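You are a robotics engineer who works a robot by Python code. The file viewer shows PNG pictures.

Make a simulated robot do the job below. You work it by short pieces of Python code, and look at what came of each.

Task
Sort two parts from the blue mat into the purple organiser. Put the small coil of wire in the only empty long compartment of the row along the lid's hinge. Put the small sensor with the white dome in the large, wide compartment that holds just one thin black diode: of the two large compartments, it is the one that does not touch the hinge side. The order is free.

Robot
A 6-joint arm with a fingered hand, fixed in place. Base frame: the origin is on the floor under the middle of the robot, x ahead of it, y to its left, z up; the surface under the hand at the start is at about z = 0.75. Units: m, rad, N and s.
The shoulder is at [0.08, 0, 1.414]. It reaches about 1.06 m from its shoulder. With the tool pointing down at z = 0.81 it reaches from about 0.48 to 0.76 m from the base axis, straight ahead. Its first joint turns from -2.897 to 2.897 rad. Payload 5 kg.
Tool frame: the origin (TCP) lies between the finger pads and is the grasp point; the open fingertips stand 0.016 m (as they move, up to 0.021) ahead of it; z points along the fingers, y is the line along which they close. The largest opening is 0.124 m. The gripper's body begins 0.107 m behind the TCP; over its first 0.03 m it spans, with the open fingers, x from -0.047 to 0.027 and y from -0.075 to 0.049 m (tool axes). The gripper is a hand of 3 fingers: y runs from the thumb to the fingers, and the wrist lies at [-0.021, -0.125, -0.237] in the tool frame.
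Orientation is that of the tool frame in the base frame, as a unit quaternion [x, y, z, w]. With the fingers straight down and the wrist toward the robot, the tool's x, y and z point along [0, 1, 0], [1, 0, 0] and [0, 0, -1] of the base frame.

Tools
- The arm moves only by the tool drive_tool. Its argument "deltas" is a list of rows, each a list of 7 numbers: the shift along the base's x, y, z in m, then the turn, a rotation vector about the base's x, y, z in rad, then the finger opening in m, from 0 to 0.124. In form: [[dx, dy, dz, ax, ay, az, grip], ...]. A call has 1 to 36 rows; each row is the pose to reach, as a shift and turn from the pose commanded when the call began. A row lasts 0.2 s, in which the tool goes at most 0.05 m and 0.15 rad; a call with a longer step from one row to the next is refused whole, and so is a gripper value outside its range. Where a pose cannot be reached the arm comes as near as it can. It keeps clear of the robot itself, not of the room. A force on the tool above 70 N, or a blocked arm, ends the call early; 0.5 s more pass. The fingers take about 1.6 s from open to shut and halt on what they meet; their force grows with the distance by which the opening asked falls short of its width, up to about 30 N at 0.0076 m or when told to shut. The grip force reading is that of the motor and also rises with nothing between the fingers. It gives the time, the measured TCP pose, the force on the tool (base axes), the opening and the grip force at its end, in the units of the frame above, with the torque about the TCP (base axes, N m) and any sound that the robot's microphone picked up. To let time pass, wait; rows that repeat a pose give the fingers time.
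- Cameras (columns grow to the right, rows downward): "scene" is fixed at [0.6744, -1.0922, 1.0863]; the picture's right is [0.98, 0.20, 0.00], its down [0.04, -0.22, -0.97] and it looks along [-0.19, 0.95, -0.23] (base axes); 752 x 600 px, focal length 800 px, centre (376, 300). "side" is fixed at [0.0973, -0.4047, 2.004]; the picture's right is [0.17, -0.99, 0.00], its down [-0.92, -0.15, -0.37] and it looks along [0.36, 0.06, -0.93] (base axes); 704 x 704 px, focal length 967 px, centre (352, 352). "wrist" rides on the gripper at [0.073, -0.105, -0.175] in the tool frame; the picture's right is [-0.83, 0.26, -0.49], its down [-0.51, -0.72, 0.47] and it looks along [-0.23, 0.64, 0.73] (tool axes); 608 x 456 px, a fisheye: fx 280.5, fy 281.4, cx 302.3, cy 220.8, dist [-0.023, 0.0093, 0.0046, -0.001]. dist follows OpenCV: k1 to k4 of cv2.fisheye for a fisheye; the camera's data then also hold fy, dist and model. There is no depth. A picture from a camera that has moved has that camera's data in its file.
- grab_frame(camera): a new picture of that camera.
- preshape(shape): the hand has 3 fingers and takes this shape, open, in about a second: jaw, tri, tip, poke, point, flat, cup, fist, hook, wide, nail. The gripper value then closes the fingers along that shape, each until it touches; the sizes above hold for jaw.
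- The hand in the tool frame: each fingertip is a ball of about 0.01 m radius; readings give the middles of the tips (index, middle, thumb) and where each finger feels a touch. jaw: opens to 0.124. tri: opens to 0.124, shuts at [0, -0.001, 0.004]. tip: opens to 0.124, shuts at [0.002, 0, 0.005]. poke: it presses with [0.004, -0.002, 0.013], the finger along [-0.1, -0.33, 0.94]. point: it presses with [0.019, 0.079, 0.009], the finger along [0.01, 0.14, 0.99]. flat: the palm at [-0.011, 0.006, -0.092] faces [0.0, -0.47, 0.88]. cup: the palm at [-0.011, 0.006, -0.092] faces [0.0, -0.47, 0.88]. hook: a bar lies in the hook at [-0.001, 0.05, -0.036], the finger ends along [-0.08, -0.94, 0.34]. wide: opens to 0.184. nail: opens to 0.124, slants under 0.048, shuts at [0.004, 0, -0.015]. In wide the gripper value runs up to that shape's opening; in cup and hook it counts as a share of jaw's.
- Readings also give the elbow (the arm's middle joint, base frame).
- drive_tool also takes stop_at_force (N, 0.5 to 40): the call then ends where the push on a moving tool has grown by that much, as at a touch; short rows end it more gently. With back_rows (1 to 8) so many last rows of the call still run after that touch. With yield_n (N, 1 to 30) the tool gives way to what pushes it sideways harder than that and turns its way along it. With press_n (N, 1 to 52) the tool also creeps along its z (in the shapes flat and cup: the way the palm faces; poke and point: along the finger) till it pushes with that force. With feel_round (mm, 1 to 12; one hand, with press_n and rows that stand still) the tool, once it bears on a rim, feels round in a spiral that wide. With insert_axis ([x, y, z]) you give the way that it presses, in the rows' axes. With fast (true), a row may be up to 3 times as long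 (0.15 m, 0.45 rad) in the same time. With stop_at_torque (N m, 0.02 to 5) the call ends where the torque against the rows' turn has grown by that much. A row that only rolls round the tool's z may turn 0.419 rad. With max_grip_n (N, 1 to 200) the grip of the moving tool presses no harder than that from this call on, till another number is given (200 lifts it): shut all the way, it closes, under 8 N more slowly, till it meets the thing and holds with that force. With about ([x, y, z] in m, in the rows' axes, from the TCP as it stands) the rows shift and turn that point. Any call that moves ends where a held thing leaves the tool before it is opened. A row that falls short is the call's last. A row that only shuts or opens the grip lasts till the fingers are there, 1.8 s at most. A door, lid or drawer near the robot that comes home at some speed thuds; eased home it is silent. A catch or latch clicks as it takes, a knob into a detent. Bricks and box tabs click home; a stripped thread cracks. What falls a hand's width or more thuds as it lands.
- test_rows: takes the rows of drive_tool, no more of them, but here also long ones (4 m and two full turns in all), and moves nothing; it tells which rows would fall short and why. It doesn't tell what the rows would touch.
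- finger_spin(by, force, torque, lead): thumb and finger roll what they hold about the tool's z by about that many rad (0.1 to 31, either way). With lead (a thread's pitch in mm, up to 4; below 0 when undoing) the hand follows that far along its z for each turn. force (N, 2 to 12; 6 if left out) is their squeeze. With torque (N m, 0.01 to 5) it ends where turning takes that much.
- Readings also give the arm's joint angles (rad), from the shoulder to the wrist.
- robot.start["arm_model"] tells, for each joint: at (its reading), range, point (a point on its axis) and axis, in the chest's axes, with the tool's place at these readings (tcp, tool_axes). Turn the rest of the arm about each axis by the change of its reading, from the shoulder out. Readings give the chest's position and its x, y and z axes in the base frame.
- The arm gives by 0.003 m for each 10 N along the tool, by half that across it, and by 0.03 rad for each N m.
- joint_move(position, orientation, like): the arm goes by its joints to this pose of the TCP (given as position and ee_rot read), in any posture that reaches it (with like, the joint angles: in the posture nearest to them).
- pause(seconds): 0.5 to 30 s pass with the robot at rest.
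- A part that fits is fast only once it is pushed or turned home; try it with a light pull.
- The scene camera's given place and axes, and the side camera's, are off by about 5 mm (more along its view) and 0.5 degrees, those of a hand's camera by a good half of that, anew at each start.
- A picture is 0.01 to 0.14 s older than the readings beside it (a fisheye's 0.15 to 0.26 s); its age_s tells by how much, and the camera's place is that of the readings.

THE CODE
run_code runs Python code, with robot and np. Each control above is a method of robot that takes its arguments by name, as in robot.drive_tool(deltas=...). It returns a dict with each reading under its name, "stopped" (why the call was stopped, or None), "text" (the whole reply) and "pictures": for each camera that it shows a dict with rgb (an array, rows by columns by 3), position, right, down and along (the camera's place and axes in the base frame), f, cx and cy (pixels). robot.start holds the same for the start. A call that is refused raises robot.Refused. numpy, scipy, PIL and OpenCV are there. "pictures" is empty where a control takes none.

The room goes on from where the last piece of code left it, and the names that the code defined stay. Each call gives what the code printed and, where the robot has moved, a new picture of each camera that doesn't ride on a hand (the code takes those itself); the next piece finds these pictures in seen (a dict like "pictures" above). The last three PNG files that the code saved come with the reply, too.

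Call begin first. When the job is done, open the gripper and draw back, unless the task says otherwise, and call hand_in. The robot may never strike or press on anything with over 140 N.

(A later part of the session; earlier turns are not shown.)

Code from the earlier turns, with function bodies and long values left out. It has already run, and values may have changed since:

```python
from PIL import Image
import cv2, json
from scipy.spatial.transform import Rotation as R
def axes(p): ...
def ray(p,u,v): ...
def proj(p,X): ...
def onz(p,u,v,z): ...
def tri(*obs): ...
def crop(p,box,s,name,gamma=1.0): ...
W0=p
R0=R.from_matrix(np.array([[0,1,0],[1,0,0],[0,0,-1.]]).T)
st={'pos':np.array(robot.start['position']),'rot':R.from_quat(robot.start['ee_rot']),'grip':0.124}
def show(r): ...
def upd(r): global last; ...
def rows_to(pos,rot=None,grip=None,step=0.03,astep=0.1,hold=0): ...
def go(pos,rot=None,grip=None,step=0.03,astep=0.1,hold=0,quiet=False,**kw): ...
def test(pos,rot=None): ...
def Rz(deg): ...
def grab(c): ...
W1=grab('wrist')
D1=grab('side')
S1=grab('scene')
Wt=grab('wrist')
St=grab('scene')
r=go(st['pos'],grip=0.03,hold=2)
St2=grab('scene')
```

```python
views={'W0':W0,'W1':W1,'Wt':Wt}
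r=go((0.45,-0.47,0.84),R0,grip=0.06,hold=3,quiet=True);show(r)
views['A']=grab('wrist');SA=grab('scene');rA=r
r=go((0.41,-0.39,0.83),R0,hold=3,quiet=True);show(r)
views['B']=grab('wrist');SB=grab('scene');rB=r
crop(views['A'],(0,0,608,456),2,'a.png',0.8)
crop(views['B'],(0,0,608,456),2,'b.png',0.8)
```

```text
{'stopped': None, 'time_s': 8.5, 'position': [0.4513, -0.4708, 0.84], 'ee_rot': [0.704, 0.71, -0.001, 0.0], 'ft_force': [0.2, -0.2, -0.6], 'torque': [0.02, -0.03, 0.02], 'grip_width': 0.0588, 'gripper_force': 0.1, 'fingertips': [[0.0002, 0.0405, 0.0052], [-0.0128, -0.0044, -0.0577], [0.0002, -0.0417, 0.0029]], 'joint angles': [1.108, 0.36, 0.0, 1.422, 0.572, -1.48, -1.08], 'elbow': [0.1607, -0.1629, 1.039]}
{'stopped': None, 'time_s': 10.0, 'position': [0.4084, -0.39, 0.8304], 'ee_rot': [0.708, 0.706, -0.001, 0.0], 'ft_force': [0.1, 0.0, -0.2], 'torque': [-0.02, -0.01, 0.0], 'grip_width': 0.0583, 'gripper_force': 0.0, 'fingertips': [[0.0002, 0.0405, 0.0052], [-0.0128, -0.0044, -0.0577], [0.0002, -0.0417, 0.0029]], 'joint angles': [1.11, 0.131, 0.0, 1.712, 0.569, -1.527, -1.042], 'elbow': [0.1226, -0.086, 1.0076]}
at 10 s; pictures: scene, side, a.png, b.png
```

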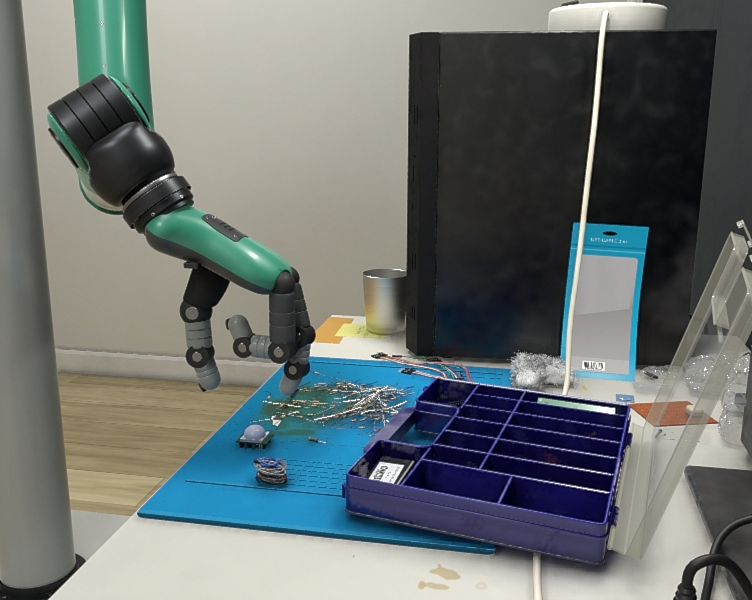

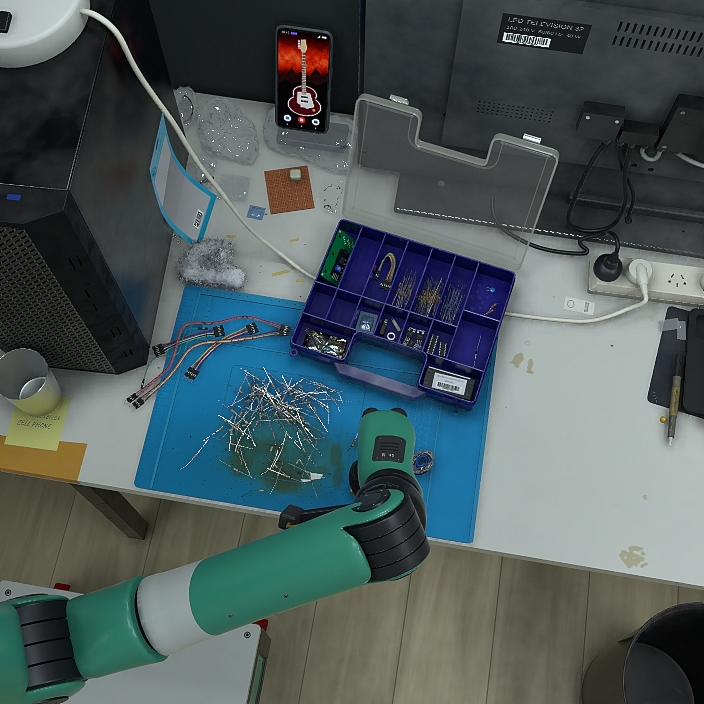

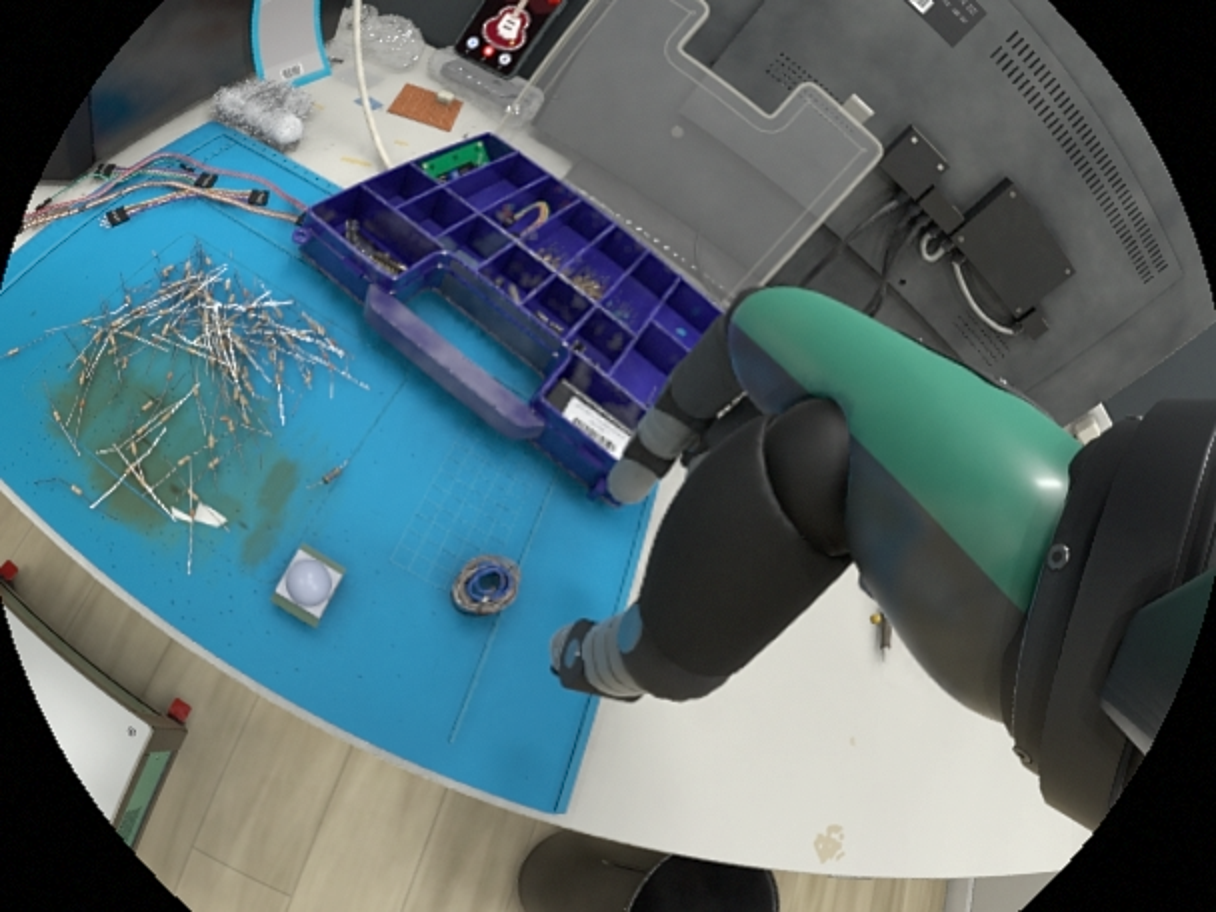

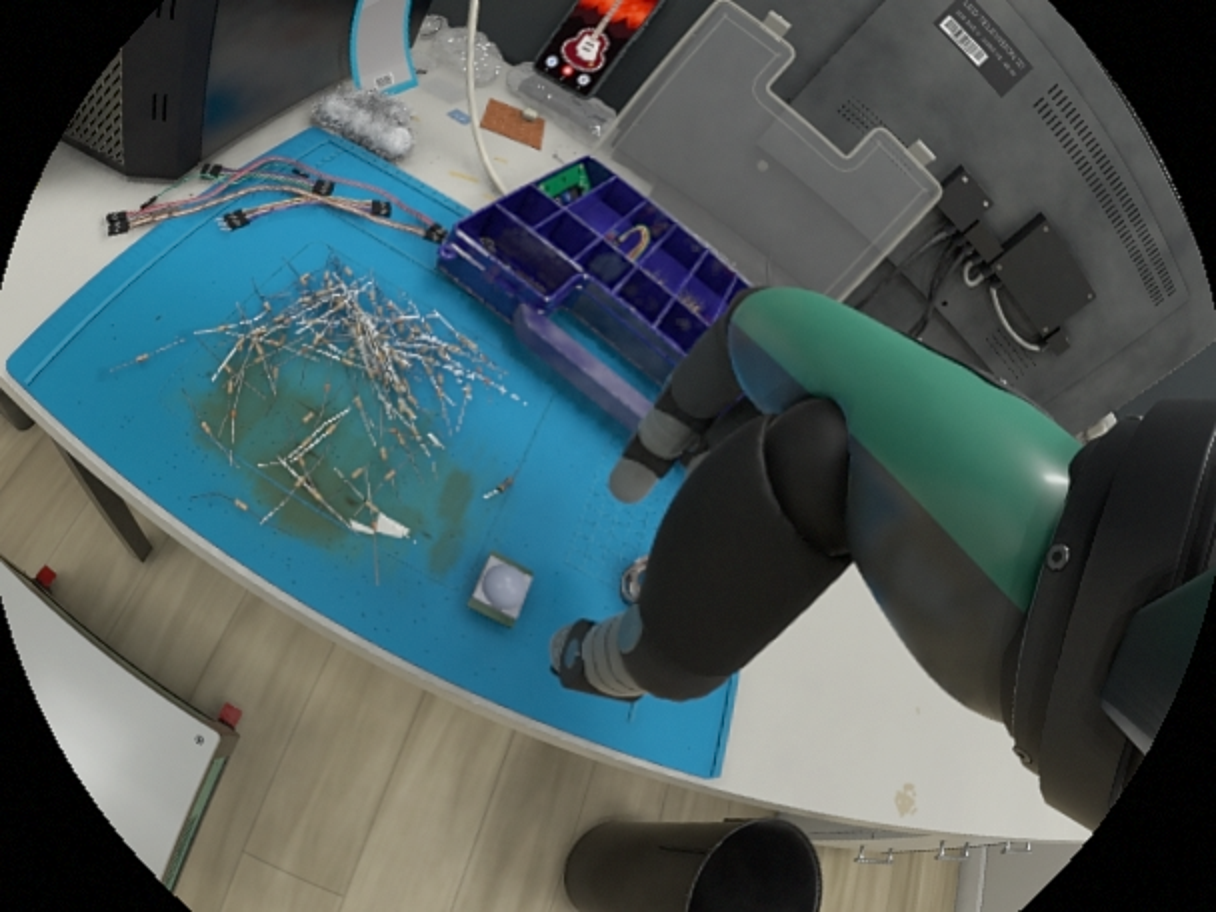

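```python
r=go((0.45,-0.42,0.87),R0,quiet=True)
r=go((0.60,-0.52,0.86),Rz(-12)*R0,grip=0.03,hold=3,quiet=True);show(r)
views['C']=grab('wrist');SC=grab('scene');rC=r
r=go((0.665,-0.37,0.86),Rz(-12)*R0,hold=3,quiet=True);show(r)
views['D']=grab('wrist');SD=grab('scene');rD=r
crop(views['C'],(0,0,608,456),2,'a.png',0.7)
crop(views['D'],(0,0,608,456),2,'b.png',0.7)
```

```text
{'stopped': None, 'time_s': 13.4, 'position': [0.6, -0.5193, 0.8609], 'ee_rot': [0.777, 0.63, 0.001, 0.001], 'ft_force': [0.5, 0.5, -0.1], 'torque': [0.03, -0.04, 0.01], 'grip_width': 0.032, 'gripper_force': 0.1, 'fingertips': [[0.0027, 0.0242, 0.0048], [-0.0128, -0.0044, -0.0577], [0.0001, -0.0263, 0.003]], 'joint angles': [0.92, 0.632, 0.0, 1.035, 0.442, -1.182, -0.778], 'elbow': [0.2483, -0.2171, 1.0993]}
{'stopped': None, 'time_s': 15.4, 'position': [0.6646, -0.3706, 0.8609], 'ee_rot': [0.777, 0.63, -0.003, -0.001], 'ft_force': [-0.1, -0.7, -0.4], 'torque': [0.0, 0.01, 0.01], 'grip_width': 0.0321, 'gripper_force': 0.0, 'fingertips': [[0.0027, 0.0242, 0.0048], [-0.0128, -0.0044, -0.0577], [0.0001, -0.0263, 0.003]], 'joint angles': [0.672, 0.456, 0.0, 1.328, 0.286, -1.208, -0.487], 'elbow': [0.2506, -0.1367, 1.0579]}
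at 15 s; pictures: scene, side, a.png, b.png
```

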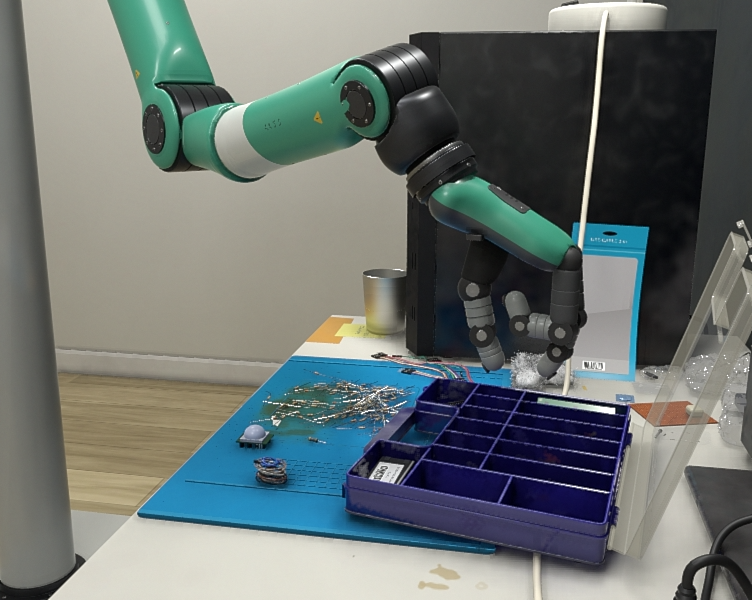

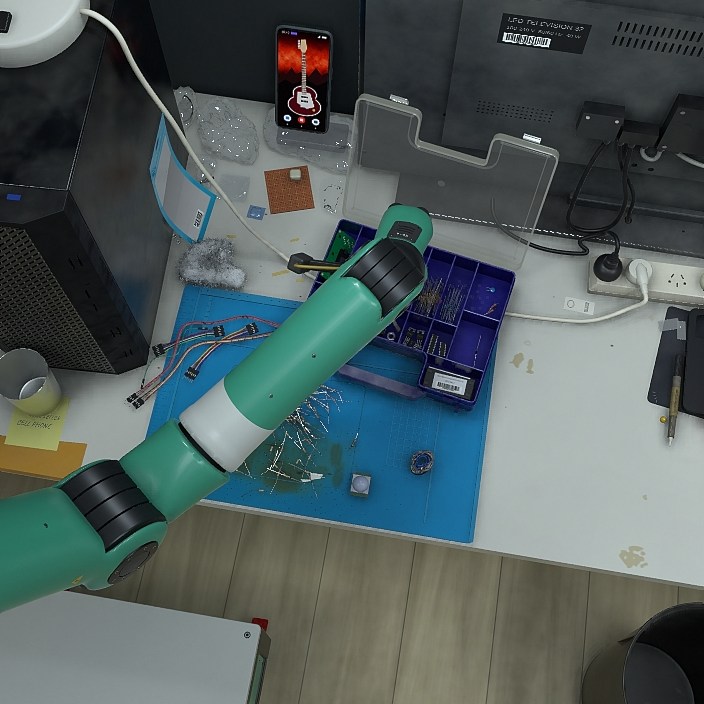

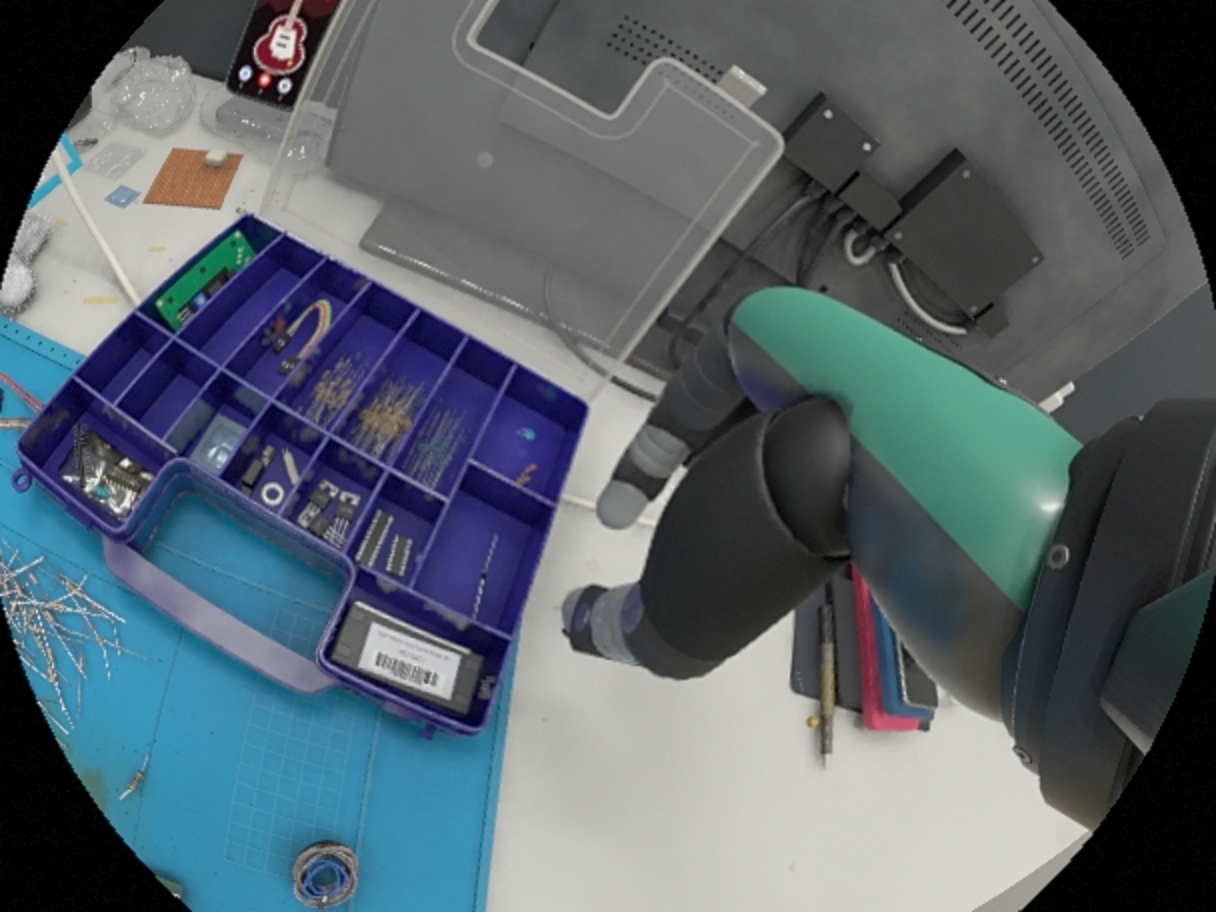

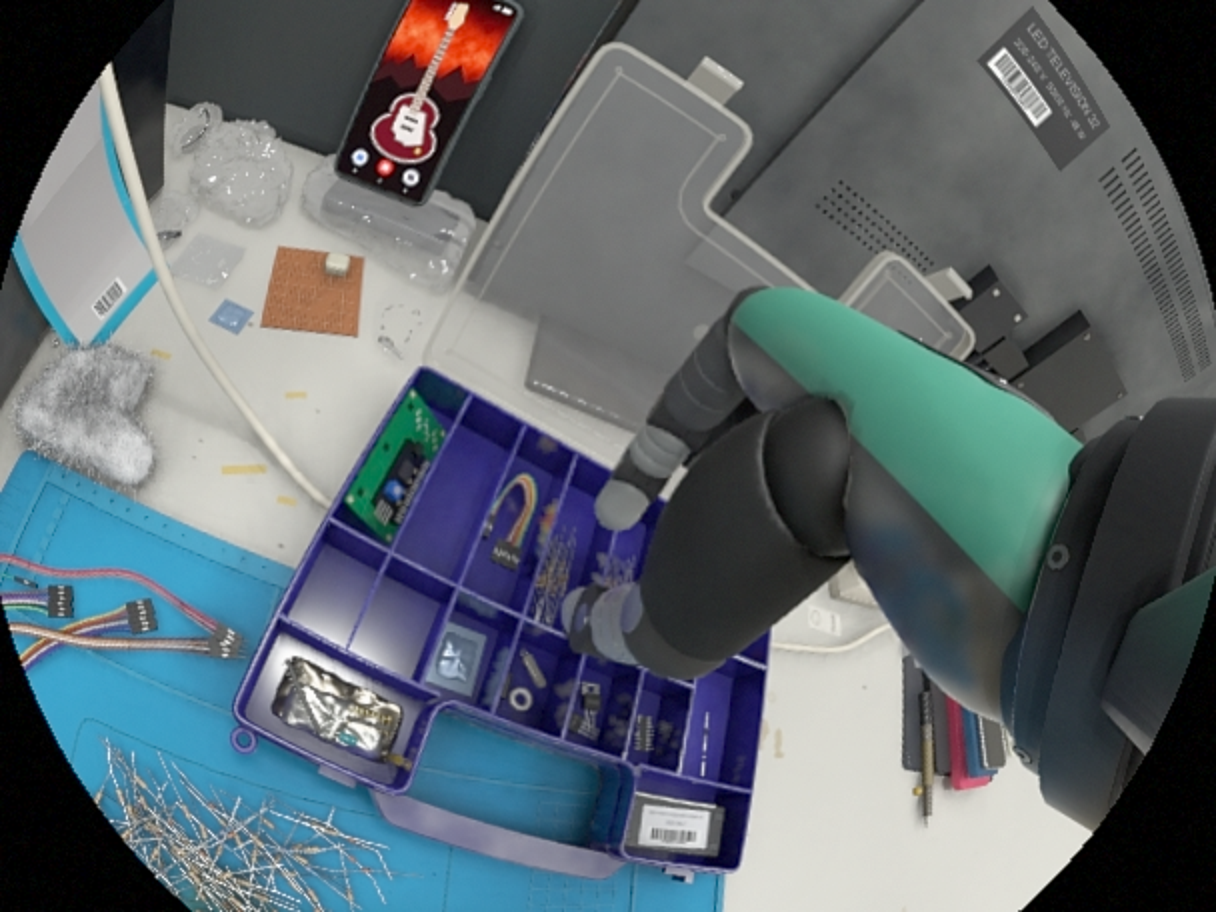

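```python
crop(views['D'],(100,170,400,450),4,'a.png',0.6)
crop(views['C'],(0,95,310,385),4,'b.png',0.6)
crop(S1,(335,365,645,575),4,'s.png',0.6)
```

```text
at 15 s; pictures: a.png, b.png, s.png
```

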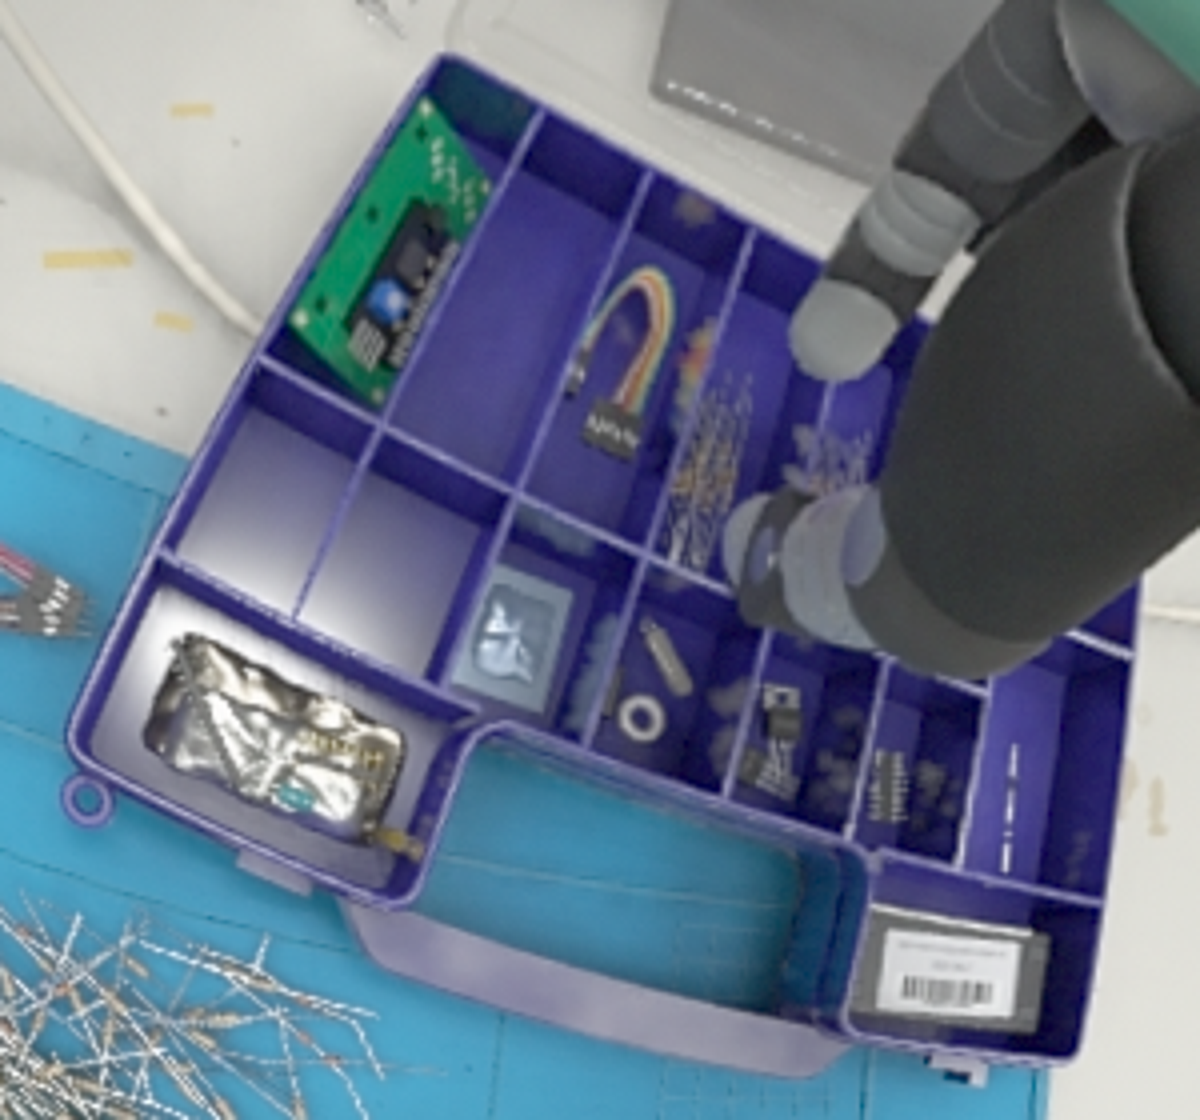

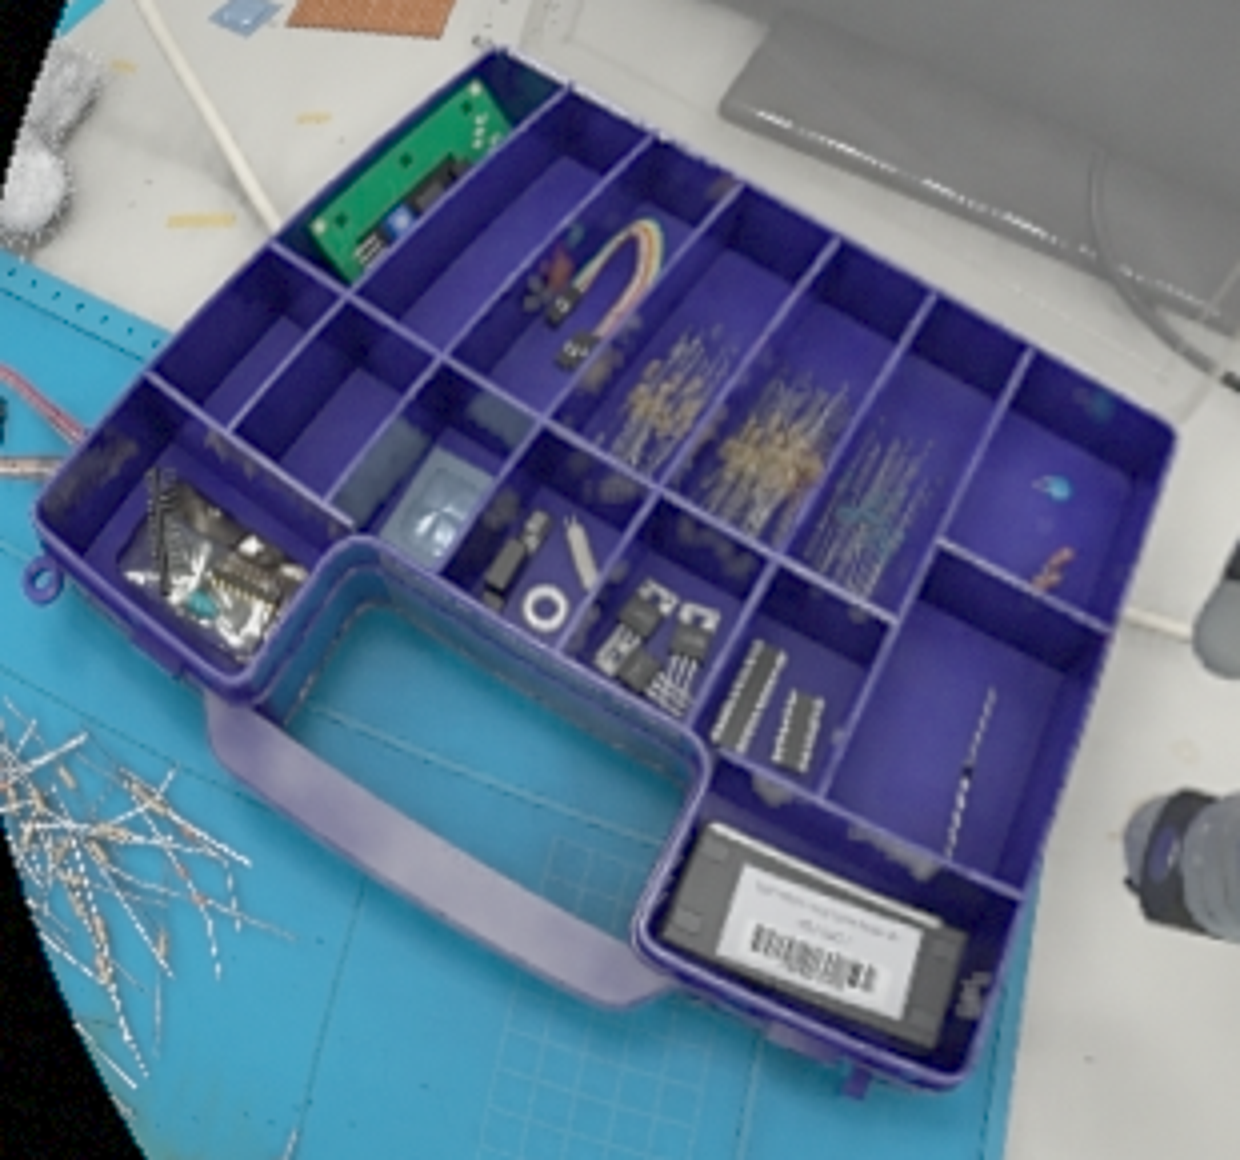

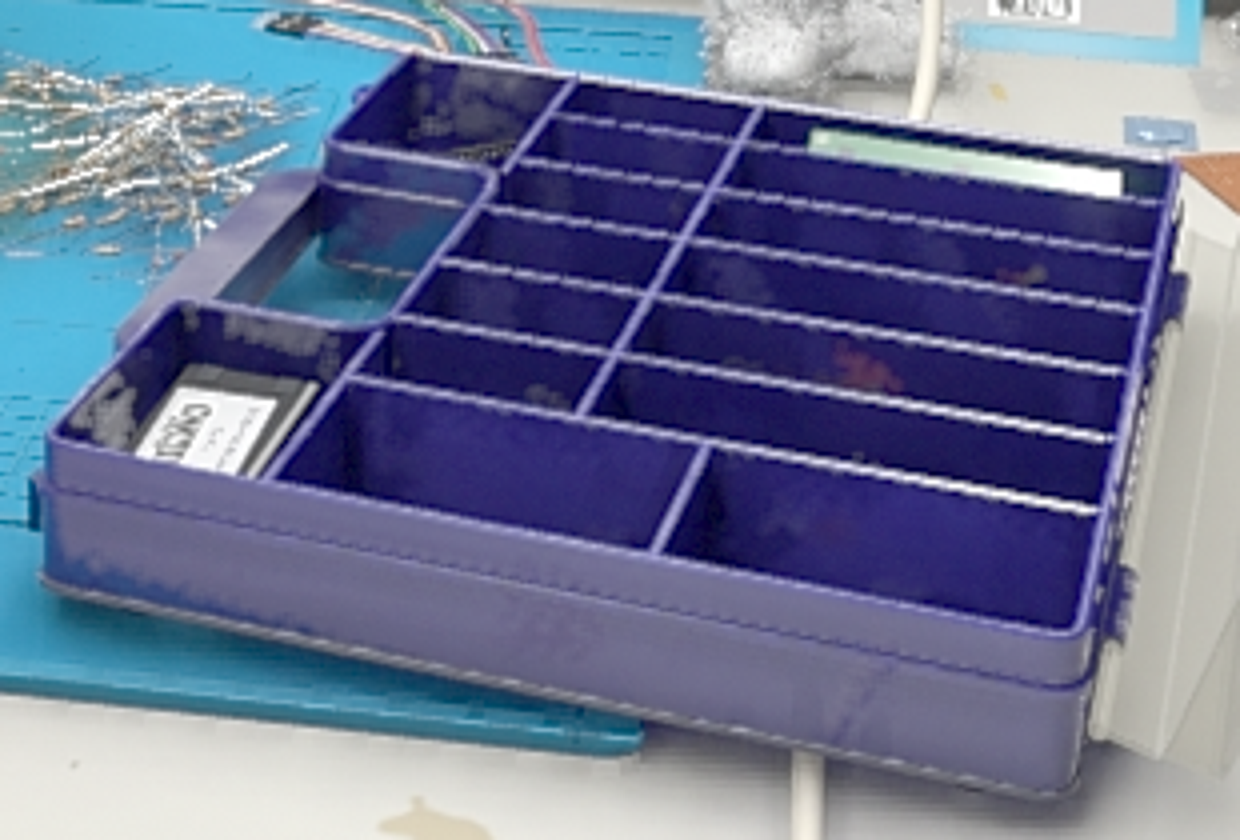

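```python
r=go((0.56,-0.50,0.88),Rz(-55)*R0,hold=3,quiet=True);show(r)
views['E']=grab('wrist');SE=grab('scene');rE=r
crop(views['E'],(0,0,608,456),2,'a.png',0.7)
crop(views['A'],(100,50,400,330),4,'b.png',0.6)
crop(W0,(80,190,330,430),5,'c.png',0.6)
```

```text
{'stopped': None, 'time_s': 17.7, 'position': [0.5609, -0.5008, 0.8791], 'ee_rot': [0.954, 0.298, 0.003, 0.0], 'ft_force': [0.2, 0.4, -0.7], 'torque': [-0.01, 0.01, 0.03], 'grip_width': 0.0321, 'gripper_force': 0.1, 'fingertips': [[0.0027, 0.0242, 0.0048], [-0.0128, -0.0044, -0.0577], [0.0001, -0.0263, 0.003]], 'joint angles': [0.812, 0.41, 0.0, 1.449, -0.093, -1.216, 0.159], 'elbow': [0.2178, -0.1465, 1.0481]}
at 18 s; pictures: scene, side, a.png, b.png, c.png
```

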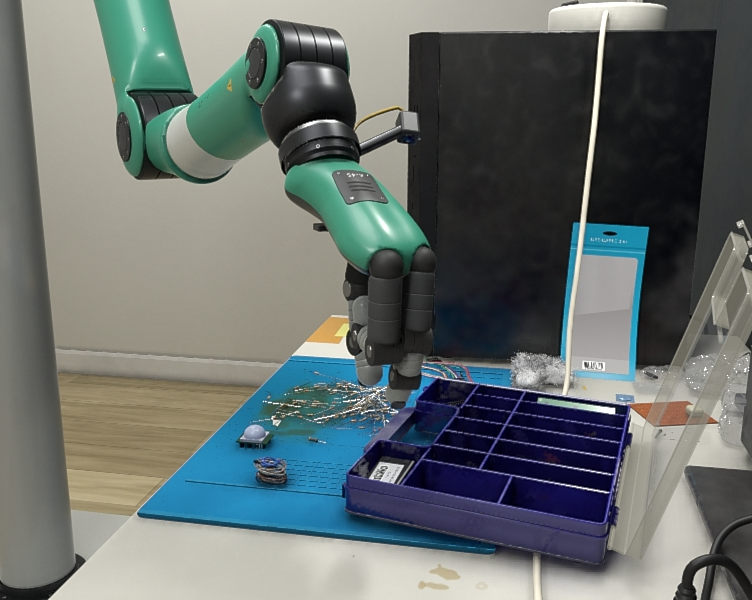

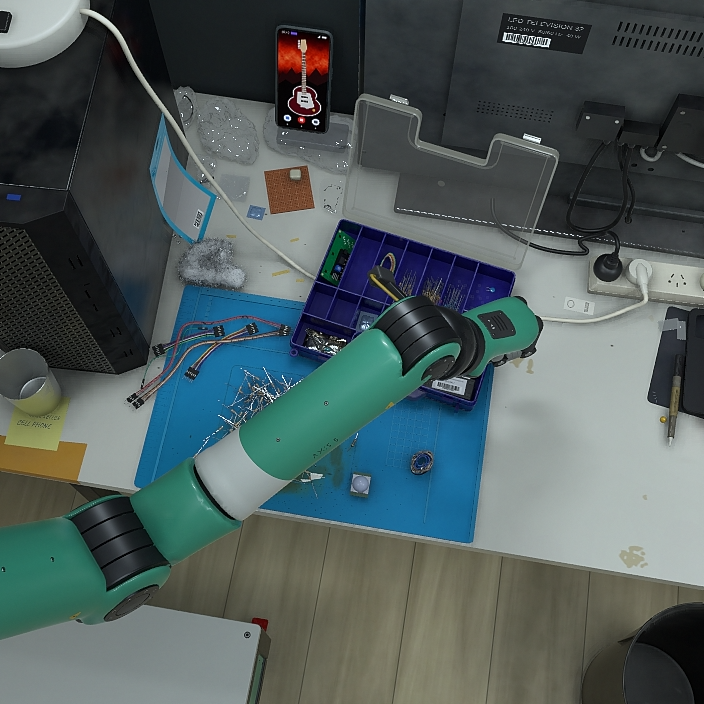

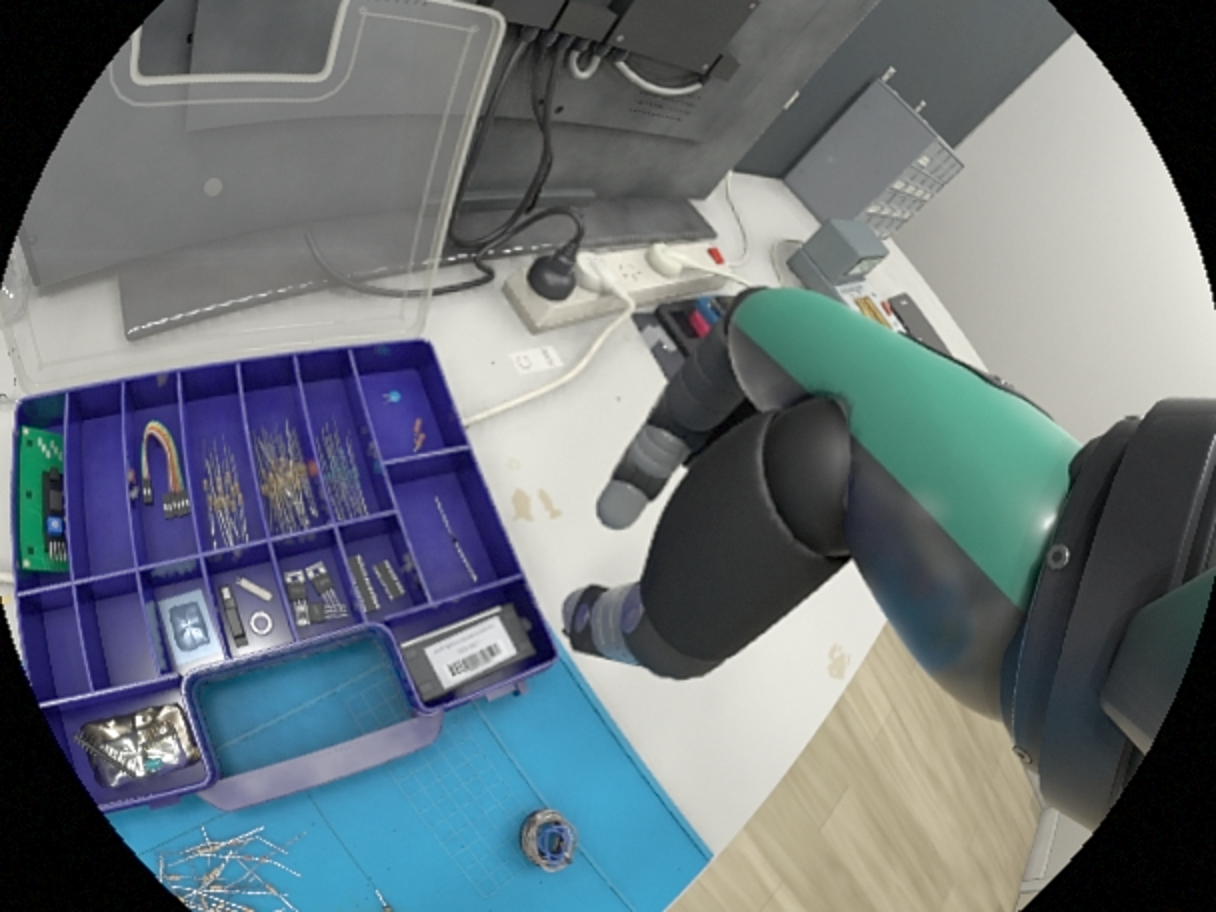

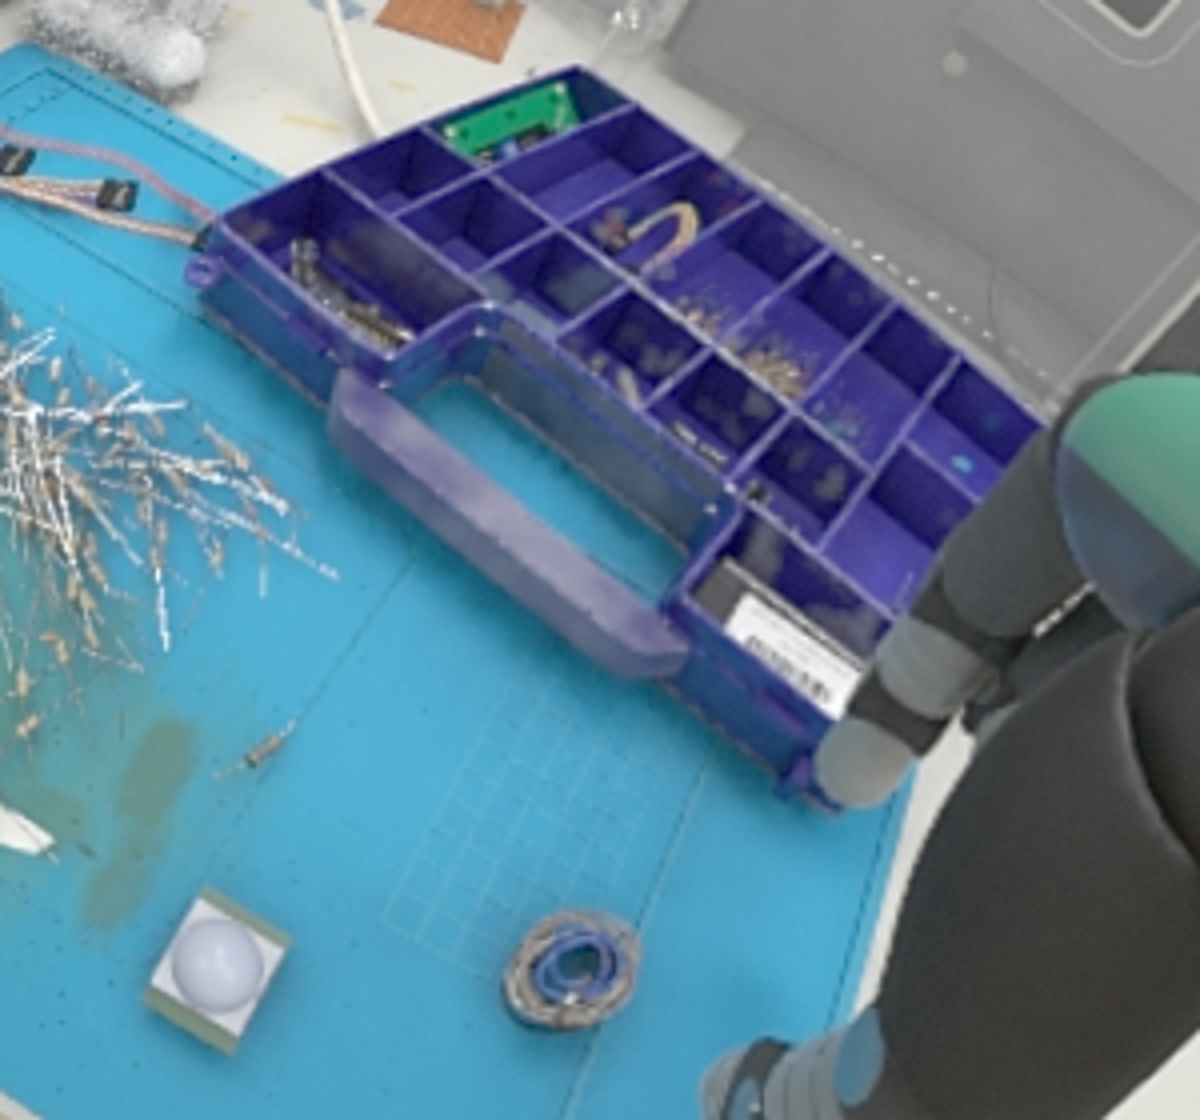

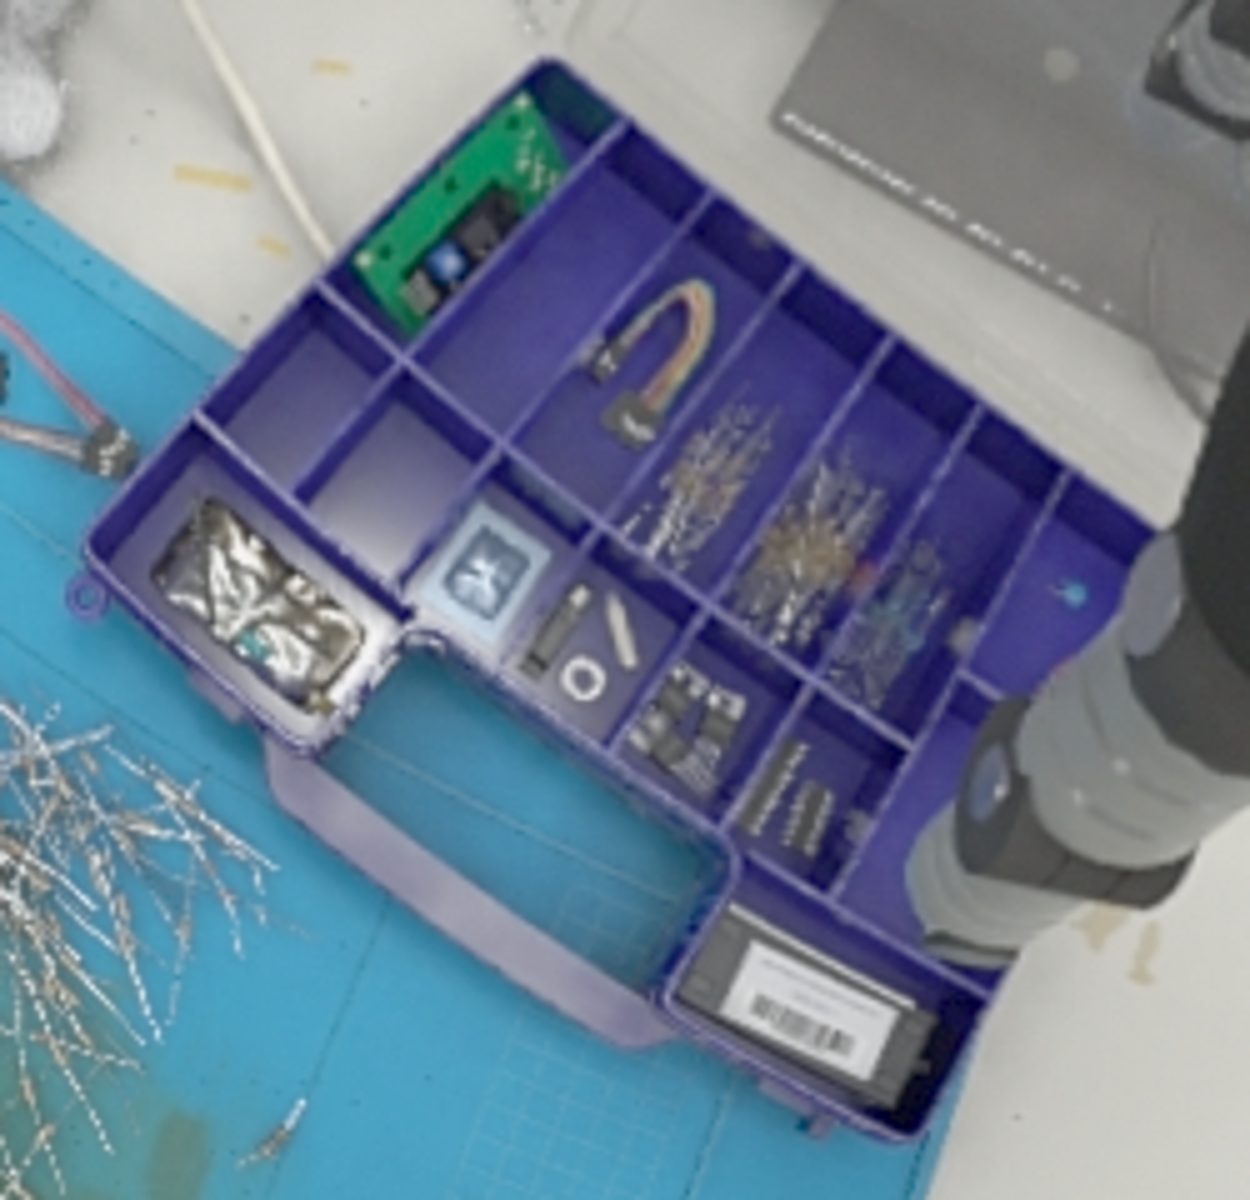

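```python
from scipy.optimize import least_squares
def cv_(o,s,d): return {k:(o[0]+v[0]/s,o[1]+v[1]/s) for k,v in d.items()}
obs={}
obs['D']=cv_((100,170),4,dict(h1=(542,107),h2=(649,170),h3=(752,227),c0=(259,358),c1=(383,425),c2=(516,493),c3=(644,555),f0=(161,551),f1=(295,624),q6=(1134,657),q7=(1103,905),q8=(959,868),wash=(642,719),ring=(87,798),flo=(513,166)))
obs['C']=cv_((0,95),4,dict(h1=(571,85),h2=(653,134),h3=(742,182),h4=(839,236),h5=(935,291),h6=(1033,346),c0=(272,244),c1=(349,295),c2=(443,357),c3=(545,421),c4=(656,488),c5=(774,557),c6=(894,620),f0=(146,374),f1=(229,433),q5=(938,541),q6=(1114,632),q7=(1024,897),q8=(821,796),wash=(545,608),ring=(41,580),cap=(1058,488),flo=(566,157),liddot=(485*2,160*2-380)))
obs['A']=cv_((100,50),4,dict(h1=(638,104),h2=(699,151),h3=(762,198),h4=(830,250),h5=(897,301),h6=(961,354),c0=(424,124),c1=(490,171),c2=(558,224),c3=(634,283),c4=(712,346),c5=(794,408),c6=(871,472),f0=(325,167),f1=(394,216),q5=(902,435),q8=(817,552),cap=(962,463),liddot=(954,64),dome=(218,964),res=(265,750),ring=(200,271)))
obs['W0']=cv_((80,190),5,dict(h1=(628,119),h2=(713,190),h3=(802,260),h4=(892,334),h5=(981,404),h6=(1066,469),c0=(319,284),c1=(405,359),c2=(501,443),c3=(600,526),c4=(705,606),c5=(811,681),c6=(912,748),f0=(195,414),f1=(291,497),q5=(957,673),q7=(990,997),q8=(831,899),wash=(583,679),ring=(87,597),cap=(1073,594),liddot=(1060,66),res=(278,1141)))
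obs['E']=cv_((0,0),2,dict(h1=(68,393),h2=(124,381),h3=(179,371),h4=(238,361),h5=(295,353),h6=(351,346),c1=(74,582),c2=(136,570),c3=(201,555),c4=(270,540),c5=(336,525),c6=(398,511),q5=(384,463),q6=(470,447),q7=(524,576),q8=(430,604),wash=(261,623),cap=(394,397),liddot=(213,187)))
obs['side']=cv_((280,200),5,dict(h1=(413,131),h2=(529,167),h3=(645,202),h4=(763,239),h5=(880,276),h6=(997,311),c0=(176,407),c1=(291,441),c2=(412,480),c3=(527,519),c4=(647,557),c5=(766,596),c6=(886,634),f0=(113,564),f1=(232,599),q5=(917,550),q6=(1100,605),q7=(1018,857),q8=(833,796),wash=(556,680),ring=(70,763),cap=(1063,448)))
obs['side'].update(cv_((280,180),4,dict(dome=(322,1215),res=(296,1050))))
obs['side']['liddot']=(441.5,183.5)
obs['scene']=cv_((335,365),4,dict(h1=(1163,204),h2=(1153,254),h3=(1141,311),h4=(1129,373),h5=(1115,440),h6=(1100,513),c0=(759,105),c1=(737,143),c2=(713,188),c3=(685,238),c4=(652,294),c5=(616,353),c6=(580,415),f0=(575,79),f1=(548,115),q5=(707,442),q6=(655,553),q7=(268,480),q8=(348,378)))
obs['scene'].update(cv_((200,340),3,dict(res=(341,298),dome=(164,285))))
obs['B']=cv_((0,0),2,dict(dome=(504,586),res=(505,486),liddot=(762,166)))
obs['W1']=cv_((0,0),2,dict(dome=(249,527),res=(272,454),liddot=(576,162),cap=(578,338)))
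cams=dict(views);cams['side']=D1;cams['scene']=S1
names=sorted({k for o in obs.values() for k in o})
def corr(p,x):
    q=dict(p);A=axes(p)
    q['position']=np.array(p['position'])+A.T@x[:3]
    B=R.from_rotvec(x[3:6]).as_matrix()@A
    q['right'],q['down'],q['along']=B
    return q
def camx(c,x): return x[6:12] if c=='side' else x[12:18] if c=='scene' else x[:6]
X0=np.array([tri(*[(cams[c],*o[n]) for c,o in obs.items() if n in o])[0] for n in names])
wv=[c for c in obs if c not in('side','scene')]
def res(x,det=False):
    P=x[18+6*len(wv):].reshape(-1,3);out=[]
    for c,o in obs.items():
        q=corr(cams[c],camx(c,x))
        if c in wv:
            e=x[18+6*wv.index(c):][:6];q=corr(q,e);out+=list(e[:3]/0.0004)+list(e[3:]/0.001)
        E=np.array([proj(q,P[names.index(n)])-uv for n,uv in o.items()])
        if det: print(c,np.sqrt((E**2).mean()).round(2),[(n,e.round(1)) for n,e in zip(o,E) if np.abs(e).max()>1])
        out+=list(E.ravel()/0.4)
    out+=list(x[:3]/0.003)+list(x[3:6]/0.005)
    for k in (6,12): out+=list(x[k:k+3]/np.array([.005,.005,.01]))+list(x[k+3:k+6]/0.009)
    return np.array(out)
sol=least_squares(res,np.r_[np.zeros(18+6*len(wv)),X0.ravel()],loss='soft_l1',x_scale=0.001)
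res(sol.x,True);cal=sol.x[:18];print(cal.reshape(3,6))
PT=dict(zip(names,sol.x[18+6*len(wv):].reshape(-1,3)))
for n in names: print(n,PT[n])
def cw(p): return corr(p,cal[:6])
def cs(p): return corr(p,cal[12:18])
def cd(p): return corr(p,cal[6:12])
```

```text
D 0.26 []
C 0.21 []
A 0.36 []
W0 0.26 []
E 0.47 [('h1', array([-0.3, -1.1])), ('q8', array([ 1.5, -0.6]))]
side 0.27 [('c0', array([ 1., -0.]))]
scene 0.29 []
B 0.28 []
W1 0.37 []
[[-0.0005  0.0019 -0.0015 -0.0037 -0.0003 -0.0036]
 [ 0.0038 -0.0014  0.0082 -0.0009 -0.0009  0.0043]
 [-0.0049 -0.0014  0.0113  0.0075 -0.0039 -0.0043]]
c0 [ 0.6693 -0.263   0.79  ]
c1 [ 0.6638 -0.2949  0.7907]
c2 [ 0.6579 -0.3286  0.7907]
c3 [ 0.652  -0.3622  0.7905]
c4 [ 0.6459 -0.3965  0.7907]
c5 [ 0.6399 -0.4304  0.7911]
c6 [ 0.6343 -0.4633  0.7913]
cap [ 0.7128 -0.5071  0.7599]
dome [ 0.4045 -0.3705  0.7644]
f0 [ 0.6193 -0.2545  0.7911]
f1 [ 0.6142 -0.2871  0.7921]
flo [ 0.7676 -0.313   0.7557]
h1 [ 0.7669 -0.3119  0.7881]
h2 [ 0.7608 -0.346   0.788 ]
h3 [ 0.7552 -0.3796  0.7881]
h4 [ 0.7493 -0.4145  0.7884]
h5 [ 0.7433 -0.4483  0.7884]
h6 [ 0.7376 -0.482   0.7885]
liddot [ 0.8064 -0.4123  0.8661]
q5 [ 0.6608 -0.469   0.7906]
q6 [ 0.6523 -0.5202  0.7912]
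q7 [ 0.5755 -0.5069  0.7927]
q8 [ 0.5853 -0.4559  0.7923]
res [ 0.4598 -0.3523  0.7557]
ring [ 0.5635 -0.2513  0.78  ]
wash [ 0.6172 -0.3772  0.7633]
at 18 s; pictures: none, as the robot has not moved
```

```python
def ortho(p,c,z,half=0.03,n=480,gamma=0.8,grid=0.01):
    t=(np.arange(n)+.5)/n*2*half-half
    X=np.stack([c[0]-t[:,None]+0*t[None,:],c[1]-t[None,:]+0*t[:,None],np.full((n,n),z)],-1)  # up=+x, left=+y
    uv=proj(p,X)-0.5
    a=cv2.remap(p['rgb'],uv[...,0].astype('f4'),uv[...,1].astype('f4'),cv2.INTER_CUBIC)
    a=(255*(a/255.)**gamma).astype(np.uint8)
    for g in np.arange(-half,half+1e-6,grid):
        for h in np.arange(-half,half+1e-6,grid):
            cv2.circle(a,(int((g+half)/2/half*n),int((h+half)/2/half*n)),2,(255,0,0),-1)
    return a
cc=(0.448,-0.445)
ims=[ortho(q,cc,0.768) for q in (cw(views['A']),cw(views['C']),cw(views['E']),cw(W1),cd(D1))]
sc=cs(S1);u,v=proj(sc,[*cc,0.762]).astype(int)
ims.append(cv2.resize(S1['rgb'][v-30:v+30,u-30:u+30],(480,480),interpolation=cv2.INTER_CUBIC));print(u,v)
Image.fromarray(np.vstack([np.hstack(ims[:3]),np.hstack(ims[3:])])).save('a.png')
cc=(0.4045,-0.3705)
ims=[ortho(q,cc,0.762) for q in (cw(views['A']),cw(views['B']),cw(W1),cd(D1))]
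u,v=proj(sc,[*cc,0.762]).astype(int);print(u,v)
ims.append(cv2.resize(S1['rgb'][v-30:v+30,u-30:u+30],(480,480),interpolation=cv2.INTER_CUBIC));ims.append(ims[-1]*0)
Image.fromarray(np.vstack([np.hstack(ims[:3]),np.hstack(ims[3:])])).save('b.png')
```

```text
273 473
255 437
at 18 s; pictures: a.png, b.png
```

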